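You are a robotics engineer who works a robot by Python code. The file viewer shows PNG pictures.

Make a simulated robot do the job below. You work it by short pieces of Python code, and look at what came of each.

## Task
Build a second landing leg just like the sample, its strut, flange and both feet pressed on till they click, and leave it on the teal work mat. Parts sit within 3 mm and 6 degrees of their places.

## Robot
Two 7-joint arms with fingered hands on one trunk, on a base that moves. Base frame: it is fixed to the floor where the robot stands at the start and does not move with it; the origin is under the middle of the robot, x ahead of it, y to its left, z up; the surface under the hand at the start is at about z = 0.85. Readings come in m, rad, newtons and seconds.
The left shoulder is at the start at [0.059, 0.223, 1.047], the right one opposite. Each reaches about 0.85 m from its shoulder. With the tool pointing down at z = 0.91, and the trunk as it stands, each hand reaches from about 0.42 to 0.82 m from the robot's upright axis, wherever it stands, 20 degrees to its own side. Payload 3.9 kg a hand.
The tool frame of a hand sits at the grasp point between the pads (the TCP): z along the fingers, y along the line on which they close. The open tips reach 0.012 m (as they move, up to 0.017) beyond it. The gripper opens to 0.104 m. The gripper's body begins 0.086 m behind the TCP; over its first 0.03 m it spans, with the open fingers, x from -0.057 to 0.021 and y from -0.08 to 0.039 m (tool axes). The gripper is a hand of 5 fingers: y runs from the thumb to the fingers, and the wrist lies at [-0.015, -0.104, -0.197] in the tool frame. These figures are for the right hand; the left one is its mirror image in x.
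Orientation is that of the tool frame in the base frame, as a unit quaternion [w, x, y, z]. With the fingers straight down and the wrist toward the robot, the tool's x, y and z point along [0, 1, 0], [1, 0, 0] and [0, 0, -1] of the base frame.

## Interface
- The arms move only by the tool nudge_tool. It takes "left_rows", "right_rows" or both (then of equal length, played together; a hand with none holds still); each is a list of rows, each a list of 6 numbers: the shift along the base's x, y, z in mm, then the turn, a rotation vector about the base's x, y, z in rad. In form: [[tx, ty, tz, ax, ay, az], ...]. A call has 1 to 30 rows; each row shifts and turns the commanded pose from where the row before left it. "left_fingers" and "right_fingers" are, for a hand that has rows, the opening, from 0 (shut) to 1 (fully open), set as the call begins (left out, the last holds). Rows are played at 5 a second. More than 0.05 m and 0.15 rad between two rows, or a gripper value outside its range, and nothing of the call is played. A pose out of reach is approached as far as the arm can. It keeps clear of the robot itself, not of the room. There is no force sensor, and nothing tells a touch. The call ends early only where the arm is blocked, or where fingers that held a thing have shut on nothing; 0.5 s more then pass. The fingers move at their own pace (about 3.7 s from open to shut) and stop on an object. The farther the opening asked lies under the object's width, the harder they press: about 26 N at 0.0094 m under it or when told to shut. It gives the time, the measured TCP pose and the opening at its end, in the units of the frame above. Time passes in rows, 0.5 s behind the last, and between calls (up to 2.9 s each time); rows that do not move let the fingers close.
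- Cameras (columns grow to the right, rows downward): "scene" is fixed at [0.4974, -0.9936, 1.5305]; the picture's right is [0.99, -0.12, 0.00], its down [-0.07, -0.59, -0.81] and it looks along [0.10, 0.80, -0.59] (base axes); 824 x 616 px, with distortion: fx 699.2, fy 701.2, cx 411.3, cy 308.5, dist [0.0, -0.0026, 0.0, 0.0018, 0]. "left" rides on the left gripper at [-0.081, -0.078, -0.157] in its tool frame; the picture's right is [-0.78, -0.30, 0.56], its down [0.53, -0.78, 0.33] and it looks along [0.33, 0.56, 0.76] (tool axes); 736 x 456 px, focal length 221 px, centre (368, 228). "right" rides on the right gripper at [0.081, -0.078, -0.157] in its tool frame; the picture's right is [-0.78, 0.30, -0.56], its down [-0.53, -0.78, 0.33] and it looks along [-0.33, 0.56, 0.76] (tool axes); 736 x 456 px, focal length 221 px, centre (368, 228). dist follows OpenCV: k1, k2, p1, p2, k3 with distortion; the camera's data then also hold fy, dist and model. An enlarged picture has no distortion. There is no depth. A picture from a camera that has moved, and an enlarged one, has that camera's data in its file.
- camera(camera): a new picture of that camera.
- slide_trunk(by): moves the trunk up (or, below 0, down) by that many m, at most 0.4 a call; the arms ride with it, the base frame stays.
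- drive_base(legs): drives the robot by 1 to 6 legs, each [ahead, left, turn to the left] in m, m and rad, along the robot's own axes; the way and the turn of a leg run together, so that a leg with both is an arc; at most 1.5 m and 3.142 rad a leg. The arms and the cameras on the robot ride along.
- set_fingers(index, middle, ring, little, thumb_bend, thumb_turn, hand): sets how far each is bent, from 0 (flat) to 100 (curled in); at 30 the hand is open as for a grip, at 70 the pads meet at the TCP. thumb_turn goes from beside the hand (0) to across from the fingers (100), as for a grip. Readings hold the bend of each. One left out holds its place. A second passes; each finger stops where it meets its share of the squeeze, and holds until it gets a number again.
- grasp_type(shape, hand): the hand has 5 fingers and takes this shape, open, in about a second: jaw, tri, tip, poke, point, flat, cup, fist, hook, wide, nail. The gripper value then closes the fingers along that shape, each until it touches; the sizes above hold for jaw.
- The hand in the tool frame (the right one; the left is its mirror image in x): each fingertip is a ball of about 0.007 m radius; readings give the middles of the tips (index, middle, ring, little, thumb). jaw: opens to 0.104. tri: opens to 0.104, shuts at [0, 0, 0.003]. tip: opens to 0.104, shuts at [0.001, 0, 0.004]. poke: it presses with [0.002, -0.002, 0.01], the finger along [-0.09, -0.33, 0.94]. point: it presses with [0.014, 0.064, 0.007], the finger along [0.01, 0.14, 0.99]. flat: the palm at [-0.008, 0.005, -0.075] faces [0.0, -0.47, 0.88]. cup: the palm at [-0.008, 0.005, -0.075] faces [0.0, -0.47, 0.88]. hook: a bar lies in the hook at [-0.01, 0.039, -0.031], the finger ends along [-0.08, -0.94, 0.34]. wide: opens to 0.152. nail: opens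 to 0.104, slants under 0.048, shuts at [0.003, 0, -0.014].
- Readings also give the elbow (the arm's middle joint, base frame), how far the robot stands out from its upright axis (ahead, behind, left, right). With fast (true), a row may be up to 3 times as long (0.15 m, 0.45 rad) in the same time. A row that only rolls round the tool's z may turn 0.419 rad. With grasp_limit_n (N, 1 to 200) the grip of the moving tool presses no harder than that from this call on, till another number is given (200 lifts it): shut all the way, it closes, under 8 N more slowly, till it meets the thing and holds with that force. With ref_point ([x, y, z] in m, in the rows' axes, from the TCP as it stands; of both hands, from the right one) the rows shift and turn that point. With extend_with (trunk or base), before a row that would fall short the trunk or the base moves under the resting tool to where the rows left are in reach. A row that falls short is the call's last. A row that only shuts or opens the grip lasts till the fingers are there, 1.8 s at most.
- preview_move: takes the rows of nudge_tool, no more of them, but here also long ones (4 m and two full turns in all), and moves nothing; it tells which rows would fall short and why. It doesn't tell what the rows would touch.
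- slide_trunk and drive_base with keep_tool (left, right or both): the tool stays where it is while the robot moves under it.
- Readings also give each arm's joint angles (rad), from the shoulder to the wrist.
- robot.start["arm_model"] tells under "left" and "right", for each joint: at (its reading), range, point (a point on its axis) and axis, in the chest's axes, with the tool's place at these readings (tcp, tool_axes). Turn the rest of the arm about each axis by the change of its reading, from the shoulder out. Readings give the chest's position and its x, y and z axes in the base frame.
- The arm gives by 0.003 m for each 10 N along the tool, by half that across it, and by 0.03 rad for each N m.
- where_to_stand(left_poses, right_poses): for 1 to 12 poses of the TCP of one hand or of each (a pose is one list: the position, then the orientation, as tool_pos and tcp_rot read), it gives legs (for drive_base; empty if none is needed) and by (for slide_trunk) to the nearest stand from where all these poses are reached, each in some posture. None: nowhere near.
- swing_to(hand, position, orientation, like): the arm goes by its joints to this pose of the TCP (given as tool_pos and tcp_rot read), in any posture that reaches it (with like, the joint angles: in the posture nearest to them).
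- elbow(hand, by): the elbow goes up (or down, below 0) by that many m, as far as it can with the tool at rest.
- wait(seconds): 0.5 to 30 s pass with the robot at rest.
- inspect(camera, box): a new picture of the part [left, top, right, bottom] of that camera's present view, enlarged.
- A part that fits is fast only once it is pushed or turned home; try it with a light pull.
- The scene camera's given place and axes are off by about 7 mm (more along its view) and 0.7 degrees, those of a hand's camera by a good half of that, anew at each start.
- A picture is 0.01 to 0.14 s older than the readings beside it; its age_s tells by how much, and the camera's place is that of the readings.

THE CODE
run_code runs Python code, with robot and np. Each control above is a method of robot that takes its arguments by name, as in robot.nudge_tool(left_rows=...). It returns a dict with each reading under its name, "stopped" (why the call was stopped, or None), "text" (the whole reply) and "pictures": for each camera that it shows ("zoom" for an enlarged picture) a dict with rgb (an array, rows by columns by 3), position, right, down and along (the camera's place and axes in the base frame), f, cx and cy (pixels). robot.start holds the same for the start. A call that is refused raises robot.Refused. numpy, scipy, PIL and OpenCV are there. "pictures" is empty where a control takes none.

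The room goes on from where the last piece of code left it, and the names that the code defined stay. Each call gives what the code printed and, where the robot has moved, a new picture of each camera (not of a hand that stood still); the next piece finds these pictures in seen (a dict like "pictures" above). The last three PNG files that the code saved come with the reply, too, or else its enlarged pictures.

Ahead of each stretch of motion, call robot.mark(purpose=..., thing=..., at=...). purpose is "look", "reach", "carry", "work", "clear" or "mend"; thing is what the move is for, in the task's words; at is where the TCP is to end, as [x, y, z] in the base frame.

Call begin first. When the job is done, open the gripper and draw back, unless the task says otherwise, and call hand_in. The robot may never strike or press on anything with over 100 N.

Request:
begin()

```text
The code runs in /workdir/runs/start0.
t: 0.0
left_tool_pos: [0.6043, 0.1494, 1.1111]
left_tcp_rot: [-0.001, 0.707, 0.707, 0.0]
left_gripper_width: 0.1037
left_shape: jaw
left_bend: [30.0, 30.0, 30.0, 30.0, 30.0, 97.0]
left_fingertips: [[-0.006, 0.058, 0.0032], [0.0108, 0.0587, 0.0046], [0.0286, 0.0602, 0.0001], [0.0426, 0.0572, -0.0192], [-0.0002, -0.0589, 0.0023]]
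left_joint angles: [1.801, 0.328, -0.7, 1.361, 0.824, -1.983, 0.616]
left_elbow: [0.3707, 0.316, 1.0787]
right_tool_pos: [0.4449, -0.2957, 1.0798]
right_tcp_rot: [-0.001, 0.708, 0.706, 0.0]
right_gripper_width: 0.1036
right_shape: jaw
right_bend: [30.0, 30.0, 30.0, 30.0, 30.0, 97.0]
right_fingertips: [[0.0061, 0.0587, 0.0032], [-0.0103, 0.0591, 0.0034], [-0.0283, 0.0586, -0.0005], [-0.0436, 0.0565, -0.0191], [0.0004, -0.0591, 0.002]]
right_joint angles: [1.702, 0.998, -0.632, 2.005, -1.775, 2.009, -2.351]
right_elbow: [0.246, -0.4921, 1.0532]
trunk travel left (down, up): [-0.171, 0.22]
robot x, y, heading: [-0.0002, -0.0009, 0.001]
stands out: [0.681, 0.425, 0.394, 0.573]
chest position: [0.0228, -0.0007, 1.0528]
chest axes: [[0.9847, 0.0002, -0.1743], [0.0, 1.0, 0.001], [0.1743, -0.0009, 0.9847]]
at 0 s; pictures: scene, right, left
```

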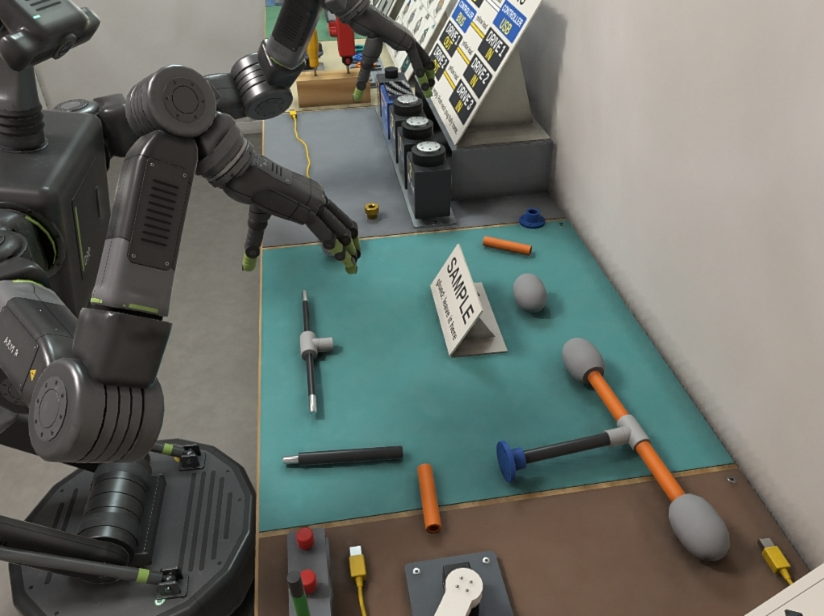

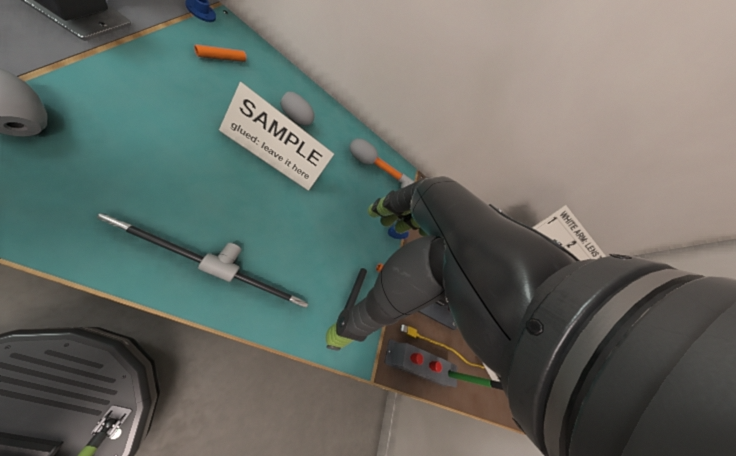

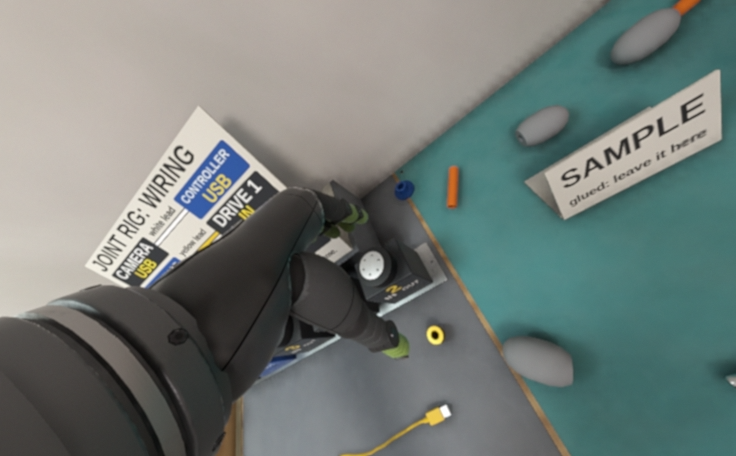

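```python
import json
from PIL import Image
s=robot.start
print([k for k in s])
print(s['arm_model'])
for k,p in s['pictures'].items():
    print(k,{a:(b if a!='rgb' else b.shape) for a,b in p.items()})
r=robot.inspect(camera='scene',box=[480,320,780,580])
r2=robot.inspect(camera='scene',box=[260,270,480,540])
r3=robot.inspect(camera='scene',box=[440,190,600,330])
Z={'sample':r['pictures']['zoom'],'bar':r2['pictures']['zoom'],'far':r3['pictures']['zoom']}
print({a:(b if a!='rgb' else b.shape) for a,b in Z['sample'].items()})
```

```text
['stopped', 'text', 't', 'left_tool_pos', 'left_tcp_rot', 'left_gripper_width', 'left_shape', 'left_bend', 'left_fingertips', 'left_joint angles', 'left_elbow', 'right_tool_pos', 'right_tcp_rot', 'right_gripper_width', 'right_shape', 'right_bend', 'right_fingertips', 'right_joint angles', 'right_elbow', 'trunk travel left (down, up)', 'robot x, y, heading', 'stands out', 'chest position', 'chest axes', 'pictures', 'arm_model']
{'left': {'at': [1.80153, 0.32725, -0.69935, 1.36066, 0.82292, -1.98252, 0.61558], 'range': [[-1.15192, 2.96706], [-0.40143, 2.56563], [-2.56563, 2.56563], [0.03491, 2.51327], [-2.86234, 2.86234], [-2.00713, 2.00713], [-3.00197, 3.00197]], 'point': [[0.0375, 0.1545, 0.0002], [0.0375, 0.224, 0.0001], [0.1281, 0.2556, 0.0216], [0.3399, 0.3172, 0.0875], [0.3787, 0.2749, 0.1679], [0.4232, 0.1662, 0.3367], [0.4635, 0.1662, 0.2993]], 'axis': [[-0.0002, -1.0, 0.0009], [-0.2309, 0.001, 0.973], [-0.9214, -0.3215, -0.2183], [0.3879, -0.7252, -0.5689], [-0.2163, 0.5284, -0.821], [-0.3932, -0.8168, -0.4221], [-0.7325, 0.0007, 0.6808]], 'slides': [False, False, False, False, False, False, False], 'tcp': [0.5606, 0.1511, 0.1609], 'tool_axes': [[0.0, 1.0, -0.001], [0.9845, 0.0002, 0.1753], [0.1753, -0.001, -0.9845]]}, 'right': {'at':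 [1.7017, 0.99815, -0.63146, 2.00556, -1.77448, 2.00905, -2.35043], 'range': [[-1.15192, 2.96706], [-0.40143, 2.56563], [-2.56563, 2.56563], [0.03491, 2.51327], [-2.86234, 2.86234], [-2.00713, 2.00713], [-3.00197, 3.00197]], 'point': [[0.0375, -0.1525, 0.0005], [0.0375, -0.2221, 0.0005], [0.0902, -0.3046, 0.0077], [0.2211, -0.491, 0.0417], [0.2459, -0.4411, 0.1233], [0.2711, -0.3085, 0.2784], [0.3114, -0.3086, 0.241]], 'axis': [[-0.0002, -1.0, 0.0009], [0.1328, -0.001, -0.9911], [0.537, -0.8405, 0.0727], [-0.7508, -0.4368, 0.4954], [0.1226, 0.6448, 0.7544], [-0.4837, 0.7026, -0.5219], [0.7327, -0.0012, -0.6806]], 'slides': [False, False, False, False, False, False, False], 'tcp': [0.4086, -0.2938, 0.1026], 'tool_axes': [[0.0005, 1.0, -0.0013], [0.9845, -0.0002, 0.1756], [0.1756, -0.0013, -0.9845]]}}
scene {'position': array([ 0.4974, -0.9936,  1.5305]), 'right': array([ 0.9927, -0.1203,  0.    ]), 'down': array([-0.0712, -0.5871, -0.8064]), 'along': array([ 0.097 ,  0.8005, -0.5914]), 'f': 699.2, 'cx': 411.3, 'cy': 308.5, 'fy': 701.2, 'dist': array([ 0.    , -0.0026,  0.    ,  0.0018,  0.    ]), 'model': 'radial', 'age_s': 0.089, 'rgb': (616, 824, 3)}
right {'position': array([ 0.3679, -0.2152,  1.2379]), 'right': array([ 0.2983, -0.7766,  0.5548]), 'down': array([-0.7771, -0.5351, -0.3313]), 'along': array([ 0.5543, -0.3323, -0.7631]), 'f': 221.3, 'cx': 368.0, 'cy': 228.0, 'age_s': 0.099, 'rgb': (456, 736, 3)}
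left {'position': array([0.5282, 0.0681, 1.2692]), 'right': array([-0.2979, -0.7756, -0.5566]), 'down': array([-0.7775,  0.5354, -0.3299]), 'along': array([ 0.5539,  0.3345, -0.7625]), 'f': 221.3, 'cx': 368.0, 'cy': 228.0, 'age_s': 0.092, 'rgb': (456, 736, 3)}
{'position': array([ 0.4974, -0.9936,  1.5305]), 'right': array([ 0.9927, -0.1203,  0.    ]), 'down': array([-0.0712, -0.5871, -0.8064]), 'along': array([ 0.097 ,  0.8005, -0.5914]), 'f': 1654.2, 'cx': -104.1, 'cy': -27.2, 'age_s': 0.089, 'rgb': (613, 824, 3)}
at 0 s; pictures: 002_zoom.png, 003_zoom.png, 004_zoom.png
```

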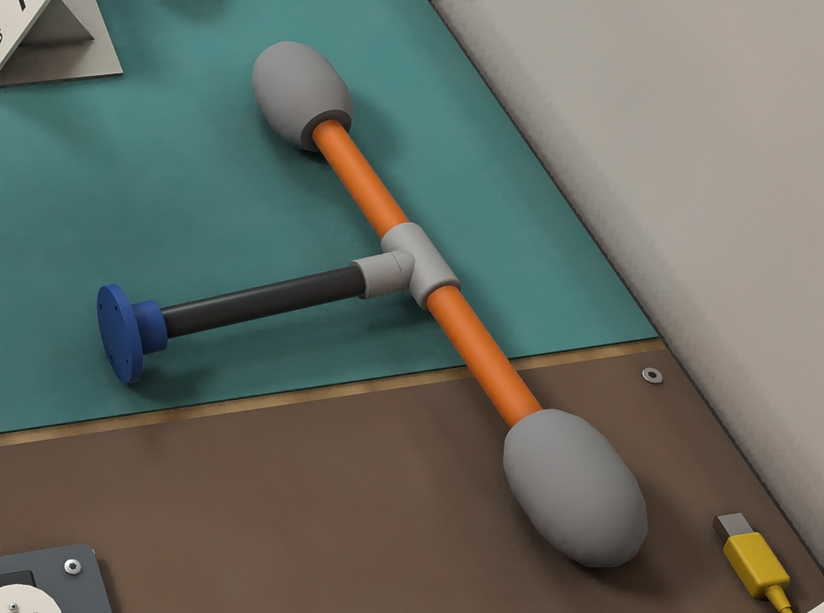

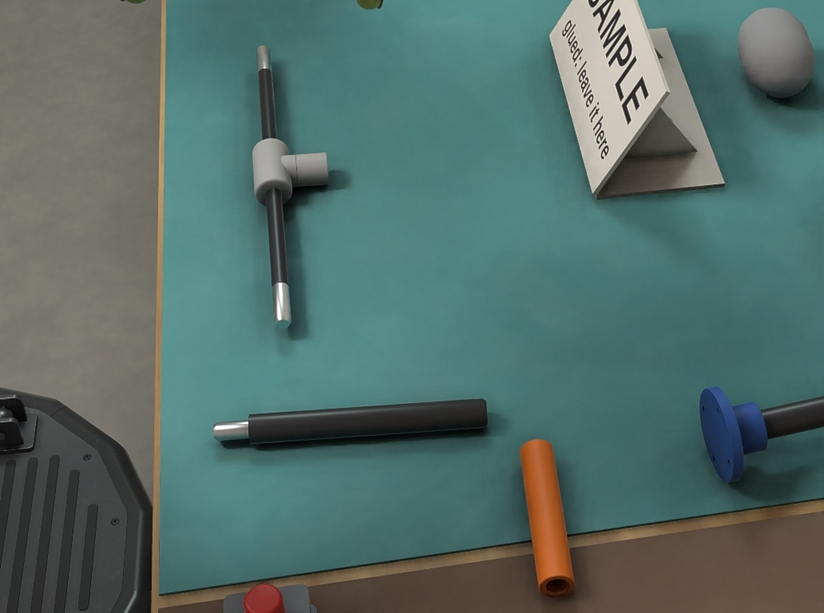

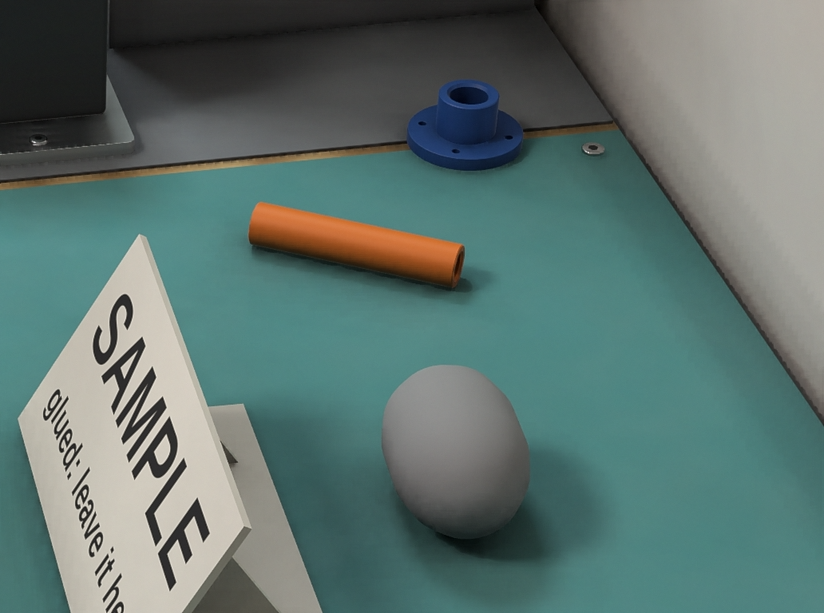

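```python
def zoom(cam,box,name=None):
    p=robot.inspect(camera=cam,box=[int(b) for b in box])['pictures']['zoom']
    if name: Z[name]=p
    return p
zoom('scene',[262,280,382,420],'bar2')
zoom('scene',[275,415,415,500],'strut')
zoom('right',[80,190,330,330],'rbar');
```

```text
at 0 s; pictures: 005_zoom.png, 006_zoom.png, 007_zoom.png
```

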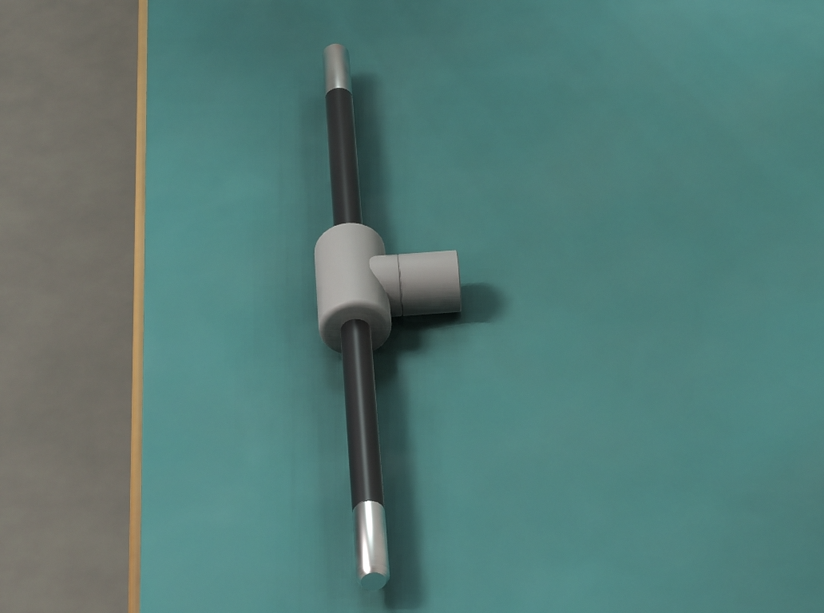

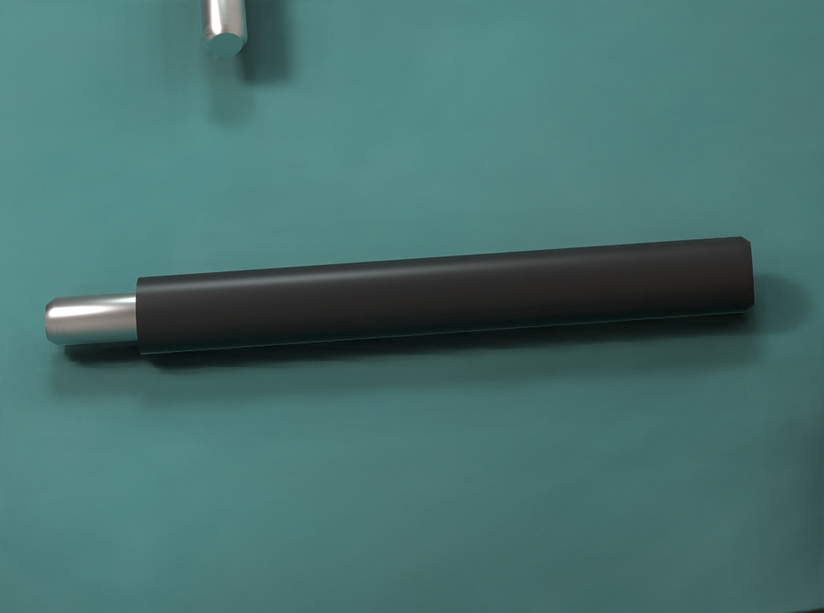

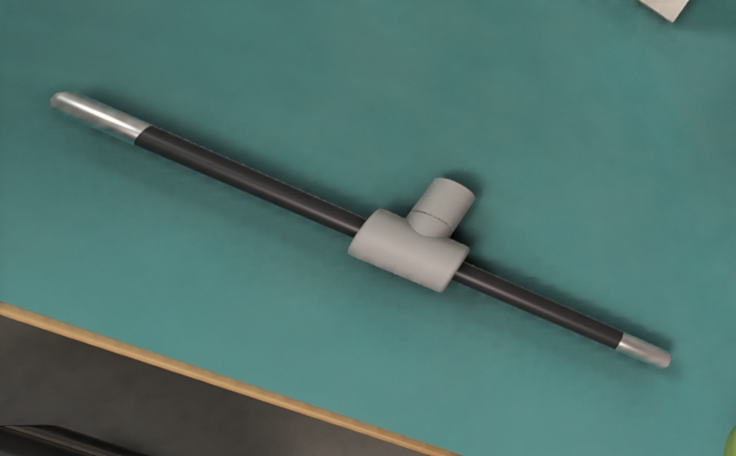

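```python
zoom('right',[0,50,120,150],'rfoot')
zoom('left',[480,310,600,410],'lfoot')
zoom('left',[380,80,600,230],'lfar');
```

```text
at 0 s; pictures: 008_zoom.png, 009_zoom.png, 010_zoom.png
```

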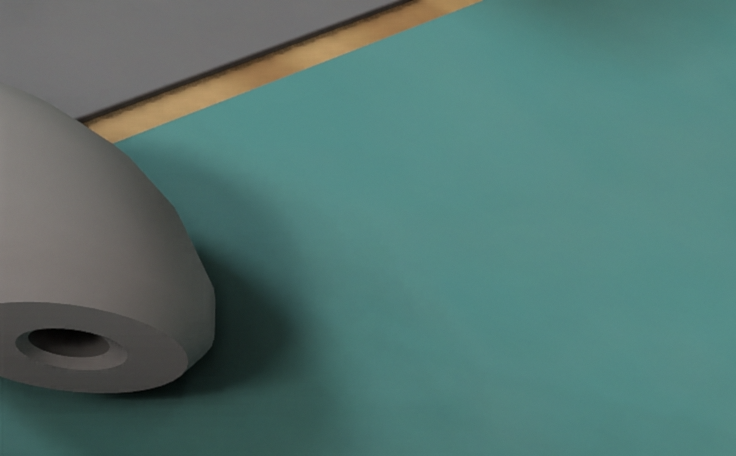

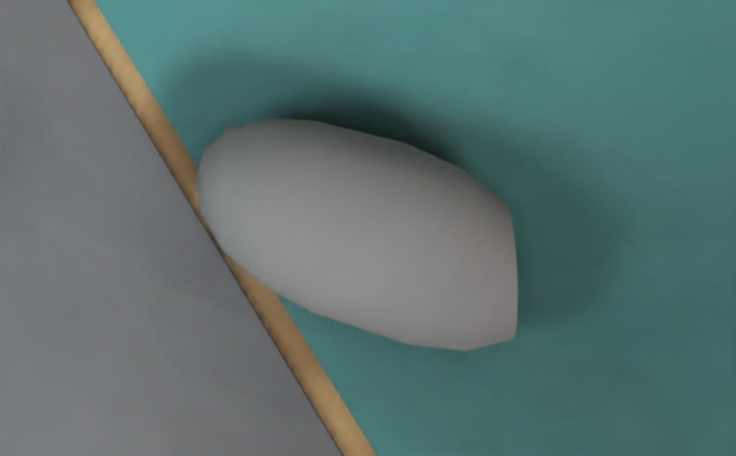

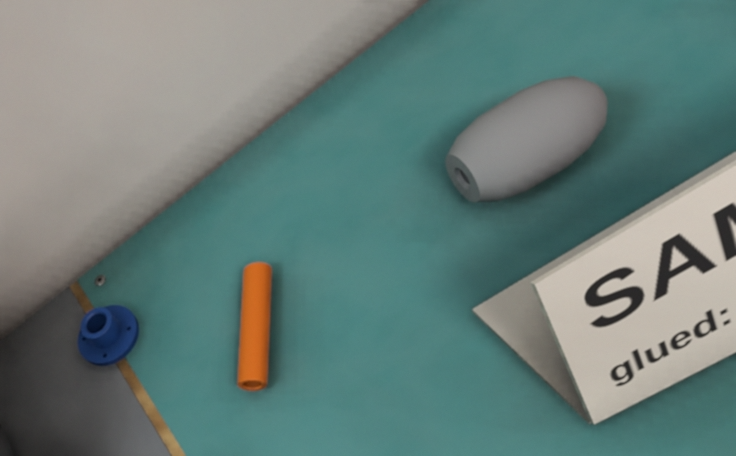

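```python
import cv2
from scipy.spatial.transform import Rotation as Rot
np.set_printoptions(precision=4,suppress=True,linewidth=160)
def ray(p,u,v):
    fx=p['f'];fy=p.get('fy',fx)
    if 'dist' in p:
        K=np.array([[fx,0,p['cx']],[0,fy,p['cy']],[0,0,1.]])
        x,y=cv2.undistortPoints(np.array([[[u,v]]],float),K,np.array(p['dist'],float))[0,0]
    else:
        x=(u-p['cx'])/fx;y=(v-p['cy'])/fy
    d=x*np.array(p['right'])+y*np.array(p['down'])+np.array(p['along'])
    return np.array(p['position'],float),d/np.linalg.norm(d)
def onz(p,u,v,z):
    o,d=ray(p,u,v);return o+d*(z-o[2])/d[2]
def proj(p,X):
    X=np.atleast_2d(X)-np.array(p['position'])
    x=X@np.array(p['right']);y=X@np.array(p['down']);z=X@np.array(p['along'])
    fx=p['f'];fy=p.get('fy',fx)
    if 'dist' in p:
        K=np.array([[fx,0,p['cx']],[0,fy,p['cy']],[0,0,1.]])
        return cv2.projectPoints(np.c_[x,y,z],np.zeros(3),np.zeros(3),K,np.array(p['dist'],float))[0][:,0].squeeze()
    return np.c_[p['cx']+fx*x/z,p['cy']+fy*y/z].squeeze()
def tri(*obs):
    A=np.zeros((3,3));b=np.zeros(3);L=[]
    for p,u,v in obs:
        o,d=ray(p,u,v);M=np.eye(3)-np.outer(d,d);A+=M;b+=M@o;L.append((o,M))
    X=np.linalg.solve(A,b)
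    return X,[round(float(np.linalg.norm(M@(X-o)))*1000,1) for o,M in L]
P0=s['pictures']
print('bar far tip',tri((Z['bar2'],336,47),(Z['rbar'],55,98)))
print('bar far steel edge',tri((Z['bar2'],338,96),(Z['rbar'],143,134)))
print('bar near steel edge',tri((Z['bar2'],368,512),(Z['rbar'],621,342)))
print('bar near tip',tri((Z['bar2'],373,582),(Z['rbar'],669,360)))
print('socket',tri((Z['bar2'],459,282),(Z['rbar'],455,190)))
print('flange top',tri((Z['far'],468,94),(Z['lfar'],96,322)))
print('sleeve far a',tri((Z['far'],255,224),(Z['lfar'],252,384)))
print('sleeve far b',tri((Z['far'],458,266),(Z['lfar'],258,267)))
print('foot far c',tri((Z['far'],455,450),(Z['lfar'],528,138),(P0['right'],297,108)))
print('screw',tri((Z['far'],593,148),(Z['lfar'],100,281)))
print('foot near face',tri((Z['rfoot'],70,347),(Z['lfoot'],508,272)))
for n,(u,v) in dict(matNL=(261,249),matNR=(258,531),matFR=(733,464),matFL=(567,219)).items(): print(n,onz(P0['scene'],u,v,0.85))
print('strut',onz(Z['strut'],46,322,0.858),onz(Z['strut'],139,315,0.858),onz(Z['strut'],752,273,0.858))
print('sleeve near',onz(Z['bar'],536,450,0.858),onz(Z['bar'],557,586,0.858))
print('sign',onz(P0['scene'],451,356,0.85),onz(P0['scene'],507,351,0.85),onz(P0['scene'],431,285,0.85),tri((P0['scene'],458,244),(P0['left'],545,170),(P0['right'],241,82)),tri((P0['scene'],483,310),(P0['left'],719,70),(P0['right'],334,154)))
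```

```text
bar far tip (array([ 0.4322, -0.0528,  0.8836]), [6.1, 6.1])
bar far steel edge (array([ 0.4335, -0.0809,  0.8818]), [5.3, 5.3])
bar near steel edge (array([ 0.4421, -0.2936,  0.8761]), [5.4, 5.4])
bar near tip (array([ 0.444 , -0.322 ,  0.8743]), [4.6, 4.6])
socket (array([ 0.4729, -0.1847,  0.8748]), [5.9, 5.9])
flange top (array([0.8533, 0.1266, 0.8988]), [10.2, 10.2])
sleeve far a (array([0.75  , 0.0638, 0.8826]), [8.2, 8.2])
sleeve far b (array([0.8226, 0.0197, 0.8823]), [9.4, 9.4])
foot far c (array([ 0.7809, -0.1201,  0.8902]), [13.3, 6.9, 7.4])
screw (array([0.9057, 0.1123, 0.8758]), [11.6, 11.6])
foot near face (array([0.4718, 0.0593, 0.8818]), [0.2, 0.2])
matNL [0.3535 0.1467 0.85  ]
matNR [ 0.382  -0.4793  0.85  ]
matFR [ 0.9719 -0.4498  0.85  ]
matFL [0.9527 0.1884 0.85  ]
strut [ 0.4086 -0.3828  0.858 ] [ 0.4283 -0.3832  0.858 ] [ 0.5599 -0.3872  0.858 ]
sleeve near [ 0.5835 -0.4173  0.858 ] [ 0.5821 -0.5056  0.858 ]
sign [ 0.6538 -0.1994  0.85  ] [ 0.7402 -0.1981  0.85  ] [ 0.651  -0.0088  0.85  ] (array([ 0.6796, -0.0535,  0.9479]), [9.9, 2.5, 7.7]) (array([ 0.6815, -0.2272,  0.9449]), [11.9, 6.3, 6.0])
at 0 s; pictures: none, as the robot has not moved
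```

```python
import time, os
print(os.cpu_count())
t=time.time()
zoom('scene',[180,120,400,290],'rhand')
zoom('scene',[270,0,450,120],'lhand')
zoom('scene',[485,400,660,500],'sflange')
print(time.time()-t)
print(proj(P0['scene'],P0['left']['position']),proj(Z['lhand'],P0['left']['position']),proj(Z['rhand'],P0['right']['position']))
print('base front',onz(P0['right'],158,385,0.15),onz(P0['scene'],256,510,0.15))
```

```text
2
4.107841491699219
[344.1284  19.903 ] [339.4459 101.5547] [134.8943  -3.0829]
base front [ 0.168  -0.1973  0.15  ] [0.2553 0.1104 0.15  ]
at 0 s; pictures: 011_zoom.png, 012_zoom.png, 013_zoom.png
```

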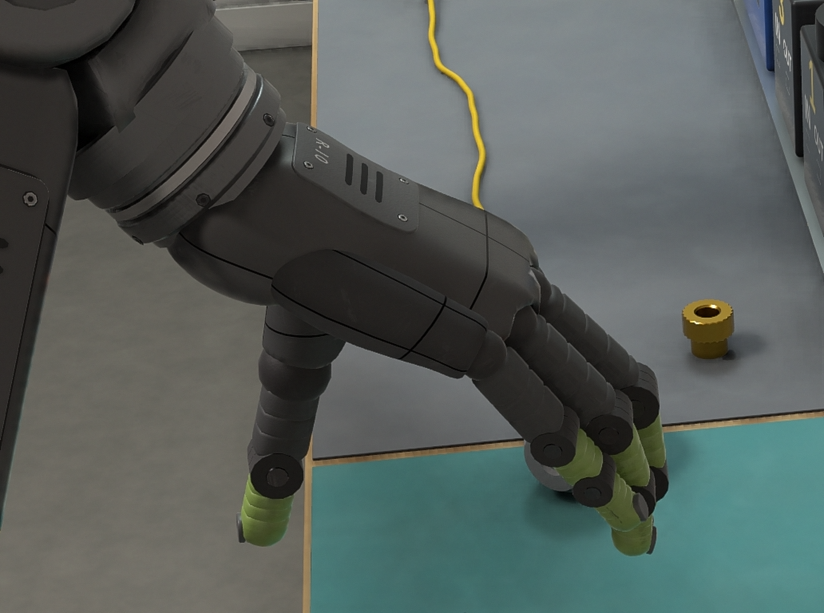

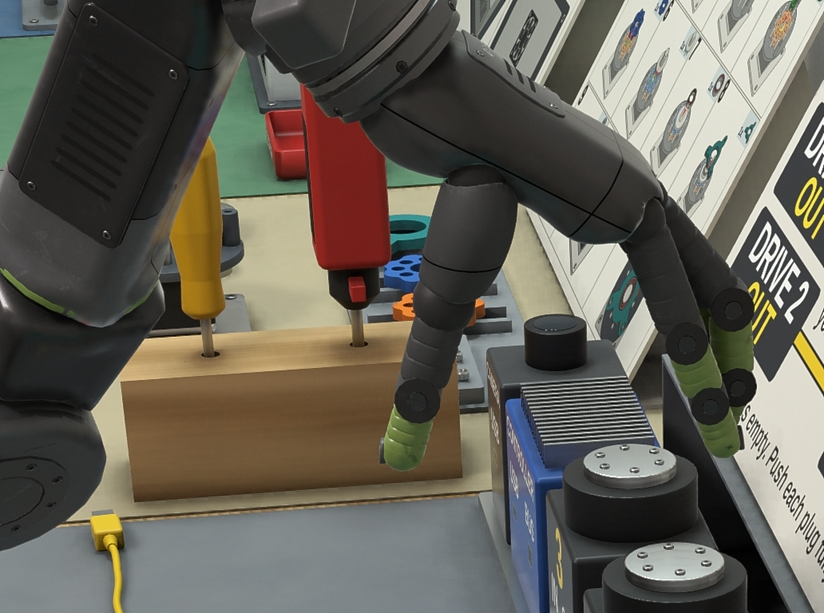

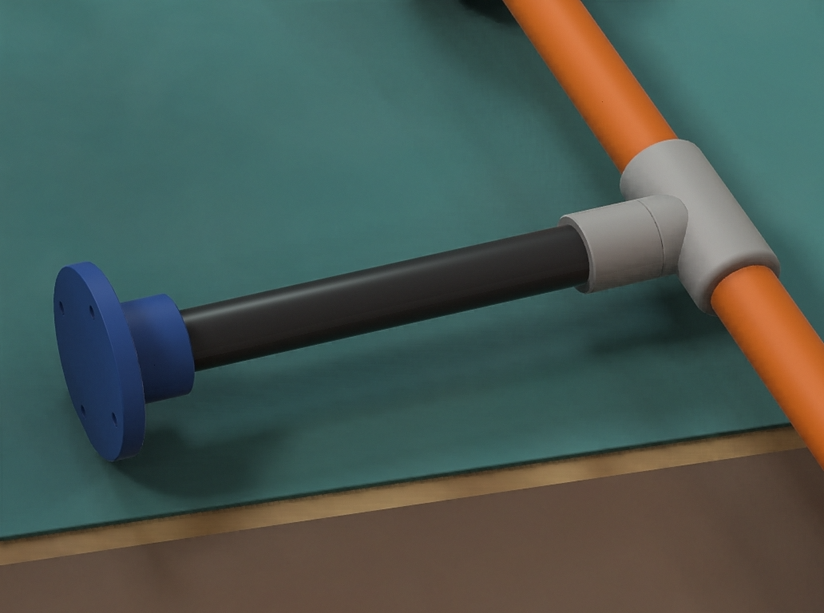

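```python
open('lib.py','w').write('''
import numpy as np, cv2
from scipy.spatial.transform import Rotation as Rot
from scipy.optimize import least_squares
from scipy.ndimage import map_coordinates, gaussian_filter1d
def unit(v):
    v=np.asarray(v,float);return v/np.linalg.norm(v)
def rv(w): return cv2.Rodrigues(np.asarray(w,float))[0]
def q2R(q): return Rot.from_quat([q[1],q[2],q[3],q[0]]).as_matrix()
def R2q(R):
    q=Rot.from_matrix(R).as_quat();return [float(q[3]),float(q[0]),float(q[1]),float(q[2])]
def logR(R): return Rot.from_matrix(R).as_rotvec()
def ortho(M):
    U,_,V=np.linalg.svd(M);return U@V
CAL={c:np.zeros(6) for c in ('scene','left','right')}
SIZE={'scene':(824,616),'left':(736,456),'right':(736,456)}
class View:
    # image coordinates used: normalised (x/z,y/z) times F (px at six times)
    def __init__(s,cam,pic):
        s.cam=cam;s.base=pic;s.tiles=[]
        s.R0=ortho(np.c_[pic['right'],pic['down'],pic['along']]);s.p0=np.array(pic['position'],float)
        s.d=np.zeros(6);s.F=6*pic['f']
    def pose(s):
        c=CAL[s.cam]+s.d
        return s.R0@rv(c[3:]),s.p0+s.R0@c[:3]
    def pr(s,X):
        R,p=s.pose();Y=(np.asarray(X,float)-p)@R
        return s.F*Y[...,:2]/np.maximum(Y[...,2:3],1e-4)
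    def depth(s,X):
        R,p=s.pose();return (np.asarray(X,float)-p)@R[:,2]
    def ray(s,uv):
        R,p=s.pose();return p,unit(R@np.array([uv[0]/s.F,uv[1]/s.F,1]))
    def onz(s,uv,z):
        o,d=s.ray(uv);return o+d*(z-o[2])/d[2]
    def px(s,uv):
        return np.asarray(uv)/6+np.array([s.base['cx'],s.base['cy']])
    def uv(s,pic,u,v):
        return np.array([u-pic['cx'],v-pic['cy']])*s.F/pic['f']
    def sample(s,uv):
        uv=np.asarray(uv,np.float32);sh=uv.shape[:-1]
        out=np.zeros(sh+(3,),np.float32);ok=np.zeros(sh,bool)
        for t in sorted(s.tiles,key=lambda t:-t['f'])+([s.base] if s.cam!='scene' else []):
            x=uv[...,0]*t['f']/s.F+t['cx'];y=uv[...,1]*t['f']/s.F+t['cy']
            h,w=t['rgb'].shape[:2]
            m=(~ok)&(x>=1)&(x<=w-2)&(y>=1)&(y<=h-2)
            if m.any():
                o=cv2.remap(t['rgb'].astype(np.float32),x.astype(np.float32),y.astype(np.float32),cv2.INTER_LINEAR)
                out[m]=o[m];ok|=m
            if ok.all():break
        return out,ok
    def crop(s,c,half,n=400):
        g=np.linspace(-half,half,n)
        im,_=s.sample(np.dstack(np.meshgrid(c[0]+g,c[1]+g)))
        return im.astype(np.uint8),(lambda uv:(np.asarray(uv)-c+half)*(n-1)/(2*half))
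def triv(obs):
    A=np.zeros((3,3));b=np.zeros(3);L=[]
    for v,uv in obs:
        o,d=v.ray(uv);M=np.eye(3)-np.outer(d,d);A+=M;b+=M@o;L.append((o,M))
    X=np.linalg.solve(A,b)
    return X,[round(float(np.linalg.norm(M@(X-o)))*1000,2) for o,M in L]
''')
exec(open('lib.py').read())
def save(name,im): Image.fromarray(np.ascontiguousarray(im).astype(np.uint8)).save(name)
def cover(v,box=None,k=4):
    W,H=SIZE[v.cam];w,h=W/k,H/k
    l,t,r,b=box if box is not None else (0,0,W,H)
    l,t,r,b=max(l,0),max(t,0),min(r,W),min(b,H)
    if r<=l or b<=t: return
    def cs(a,b,w,W):
        n=1 if b-a<=w else int(np.ceil((b-a-w)/(w-3)))+1
        c=[(a+b)/2] if n==1 else np.linspace(a+w/2,b-w/2,n)
        return np.clip(c,w/2,W-w/2)
    for y in cs(t,b,h,H):
        for x in cs(l,r,w,W):
            v.tiles.append(zoom(v.cam,[round(x-w/2),round(y-h/2),round(x+w/2),round(y+h/2)]))
V={}
t=time.time()
for c,n in (('scene','S0'),('left','L0'),('right','R0')):
    V[n]=View(c,P0[c])
cover(V['S0'],(230,0,824,616),5)
cover(V['L0'],(80,0,736,456),4)
cover(V['R0'],(0,0,620,420),4)
print(time.time()-t)
def plan_view(v,z,x0=0.33,x1=1.0,y0=-0.62,y1=0.32,res=0.001):
    xs=np.arange(x1,x0,-res);ys=np.arange(y1,y0,-res)
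    Y,X=np.meshgrid(ys,xs)
    return v.sample(v.pr(np.dstack([X,Y,np.full_like(X,z)])))[0]
for n in V: save(f'plan_{n}.png',plan_view(V[n],0.86))
```

```text
37.18238043785095
at 0 s; pictures: plan_S0.png, plan_L0.png, plan_R0.png
```

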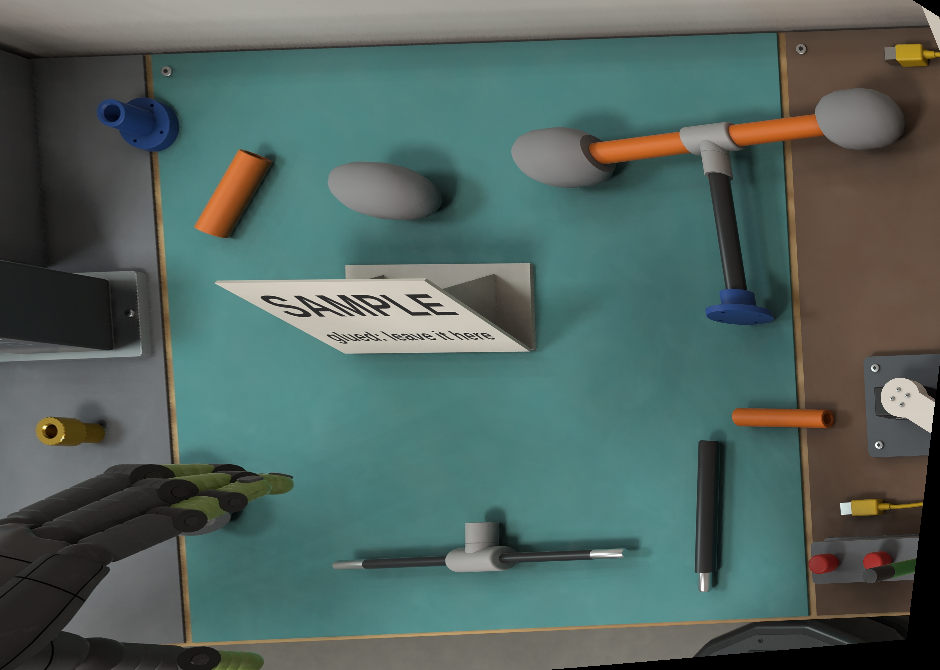

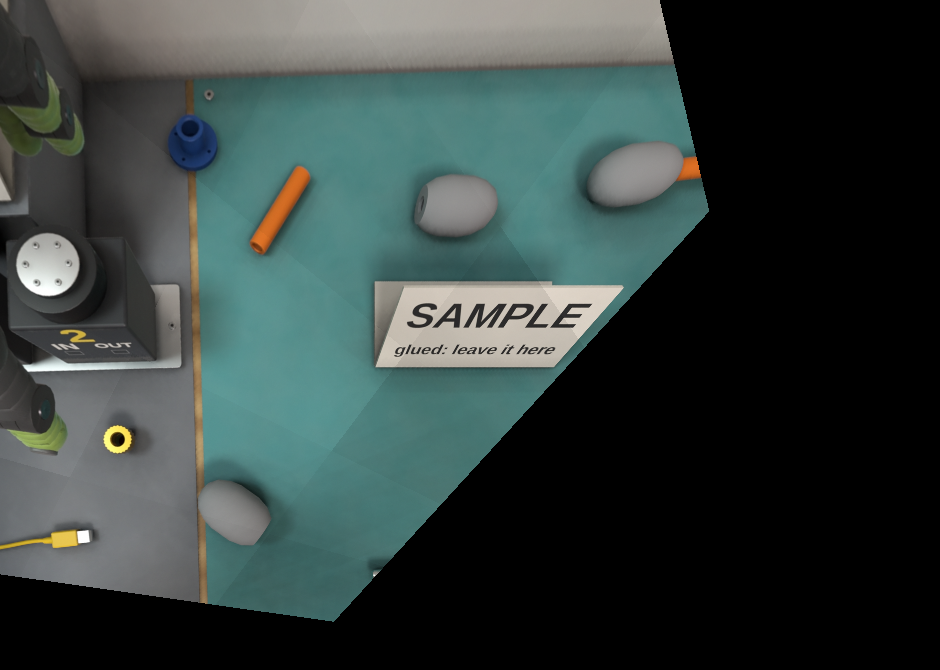

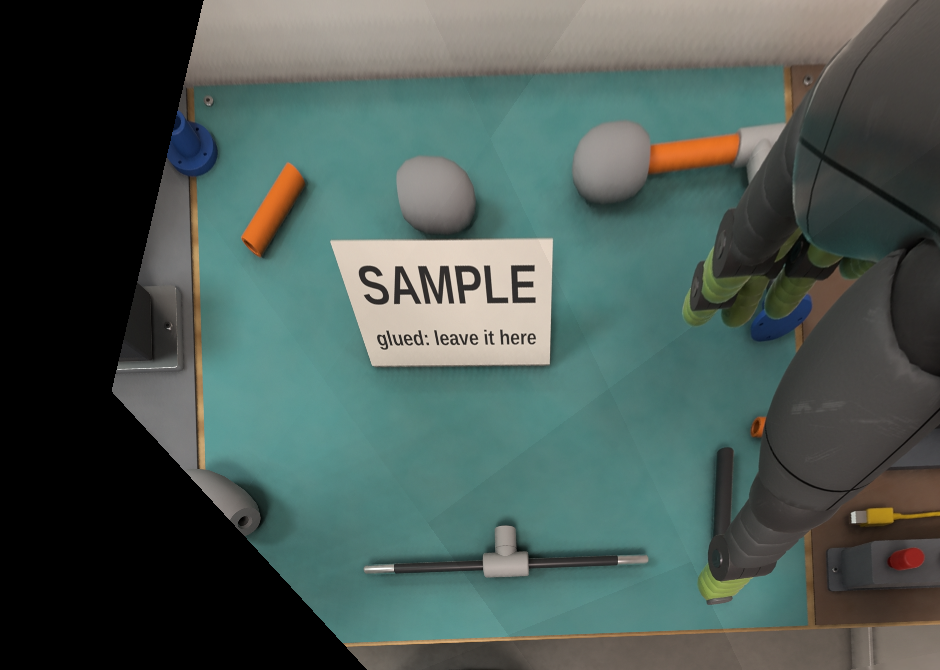

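```python
def planpt(n,c,r,z=0.86): return V[n].pr(np.array([1.0-0.001*r,0.32-0.001*c,z]))
man={'scrA':dict(S0=(167,71),L0=(208,95),R0=(208,101)),
'scrB':dict(S0=(801,49),R0=(807,80)),
'scrR':dict(S0=(130,313),L0=(172,325),R0=(168,326)),
'sTL':dict(S0=(216,283),L0=(404,288),R0=(331,241)),
'sTR':dict(S0=(426,280),L0=(623,287),R0=(553,239)),
'sBL':dict(S0=(344,353),L0=(376,367),R0=(372,365)),
'sBR':dict(S0=(531,351),L0=(554,367),R0=(550,364)),
'sKL':dict(S0=(346,266),L0=(375,282)),
'sKR':dict(S0=(531,263),L0=(552,281)),
'mNR':dict(S0=(808,615),R0=(806,626)),
'bL':dict(S0=(337,566),R0=(365,569),L0=(374,573)),
'bR':dict(S0=(626,552),R0=(647,559))}
obs={k:[(V[n],planpt(n,*cr)) for n,cr in d.items()] for k,d in man.items()}
def tool(rd,h): return q2R(rd[h+'_tcp_rot']),np.array(rd[h+'_tool_pos'],float)
def tipw(rd,h,i):
    R,p=tool(rd,h);return p+R@np.array(rd[h+'_fingertips'][i])
fix=[(V['S0'],V['S0'].uv(Z['lhand'],403,450),tipw(s,'left',4)),(V['S0'],V['S0'].uv(Z['lhand'],721,440),tipw(s,'left',0)),
(V['S0'],V['S0'].uv(Z['rhand'],264,524),tipw(s,'right',4)),(V['S0'],V['S0'].uv(Z['rhand'],632,535),tipw(s,'right',2))]
names=list(obs)
PRI={'scene':np.array([.005,.005,.008,.009,.009,.009]),'left':np.array([.003,.003,.004,.005,.005,.005]),'right':np.array([.003,.003,.004,.005,.005,.005])}
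def res(x):
    r=[]
    for i,c in enumerate(CAL): CAL[c]=x[6*i:6*i+6].copy();r+=list(CAL[c]/PRI[c])
    X={k:x[18+3*j:21+3*j] for j,k in enumerate(names)}
    for k in names:
        for v,uv in obs[k]: r+=list((v.pr(X[k])-uv)/2.5)
    for v,uv,Y in fix: r+=list((v.pr(Y)-uv)/5)
    for k,h in dict(scrA=.002,scrB=.002,sKL=.002,sKR=.002,mNR=0).items(): r.append((X[k][2]-h-x[-1])/0.001)
    r.append((X['sTL'][2]-X['sTR'][2])/0.0003)
    return np.array(r)
x0=np.r_[np.zeros(18),np.concatenate([triv(obs[k])[0] for k in names]),0.86]
o=least_squares(res,x0,x_scale=0.001);rr=res(o.x)
print(o.cost,CAL,o.x[-1]);print(rr.round(1))
for k in names: print(k,triv(obs[k]))
print(s['left_tcp_rot'],s['left_tool_pos'])
```

```text
14.019620819445054 {'scene': array([-0.0056,  0.0061, -0.0015, -0.0121,  0.0004,  0.0138]), 'left': array([-0.0031, -0.0012,  0.0009, -0.0051, -0.0041, -0.0028]), 'right': array([0.0007, 0.0049, 0.0011, 0.0054, 0.0041, 0.0024])} 0.8492606713796623
[-1.1  1.2 -0.2 -1.3  0.   1.5 -1.  -0.4  0.2 -1.  -0.8 -0.6  0.2  1.6  0.3  1.1  0.8  0.5 -0.4 -0.2  0.4 -0.   0.5 -0.7 -0.  -0.3  0.6  0.3 -0.   0.1  0.
  0.4  0.3 -0.2  0.5 -0.2  0.3 -0.5 -0.8  0.1  0.3 -0.2 -0.   0.1 -0.2  0.6 -0.6  0.3 -0.2 -0.8 -0.3 -0.  -0.7 -0.  -0.4 -0.7 -0.1  0.6  0.3  0.4 -0.   0.5
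  0.2  0.4 -0.   0.4 -0.3 -0.   0.2 -0.3  1.  -0.3  0.2  0.3 -0.1  0.6 -0.2  0.1  0.  -0.2 -0.1 -0.3  0.2 -0.2 -0.3 -0.2 -0.1  0.9 -0.9 -0.6  0.8  0.9 -0.2
 -0.1]
scrA (array([0.917 , 0.1192, 0.8496]), [0.2, 0.37, 0.5])
scrB (array([ 0.9377, -0.4996,  0.8498]), [0.09, 0.09])
scrR (array([0.6787, 0.1538, 0.8545]), [0.06, 0.28, 0.26])
sTL (array([ 0.6828, -0.0536,  0.9325]), [0.32, 0.31, 0.51])
sTR (array([ 0.6843, -0.2333,  0.9327]), [0.3, 0.07, 0.35])
sBL (array([ 0.6376, -0.0537,  0.8558]), [0.42, 0.53, 0.21])
sBR (array([ 0.6388, -0.234 ,  0.8551]), [0.27, 0.53, 0.35])
sKL (array([ 0.7245, -0.0529,  0.8525]), [0.18, 0.18])
sKR (array([ 0.7265, -0.2331,  0.8525]), [0.09, 0.09])
mNR (array([ 0.3741, -0.4961,  0.849 ]), [0.18, 0.18])
bL (array([ 0.4298, -0.0508,  0.8626]), [0.55, 0.32, 0.32])
bR (array([ 0.4402, -0.3296,  0.8619]), [0.12, 0.12])
[-0.001, 0.707, 0.707, 0.0] [0.6043, 0.1494, 1.1111]
at 0 s; pictures: none, as the robot has not moved
```

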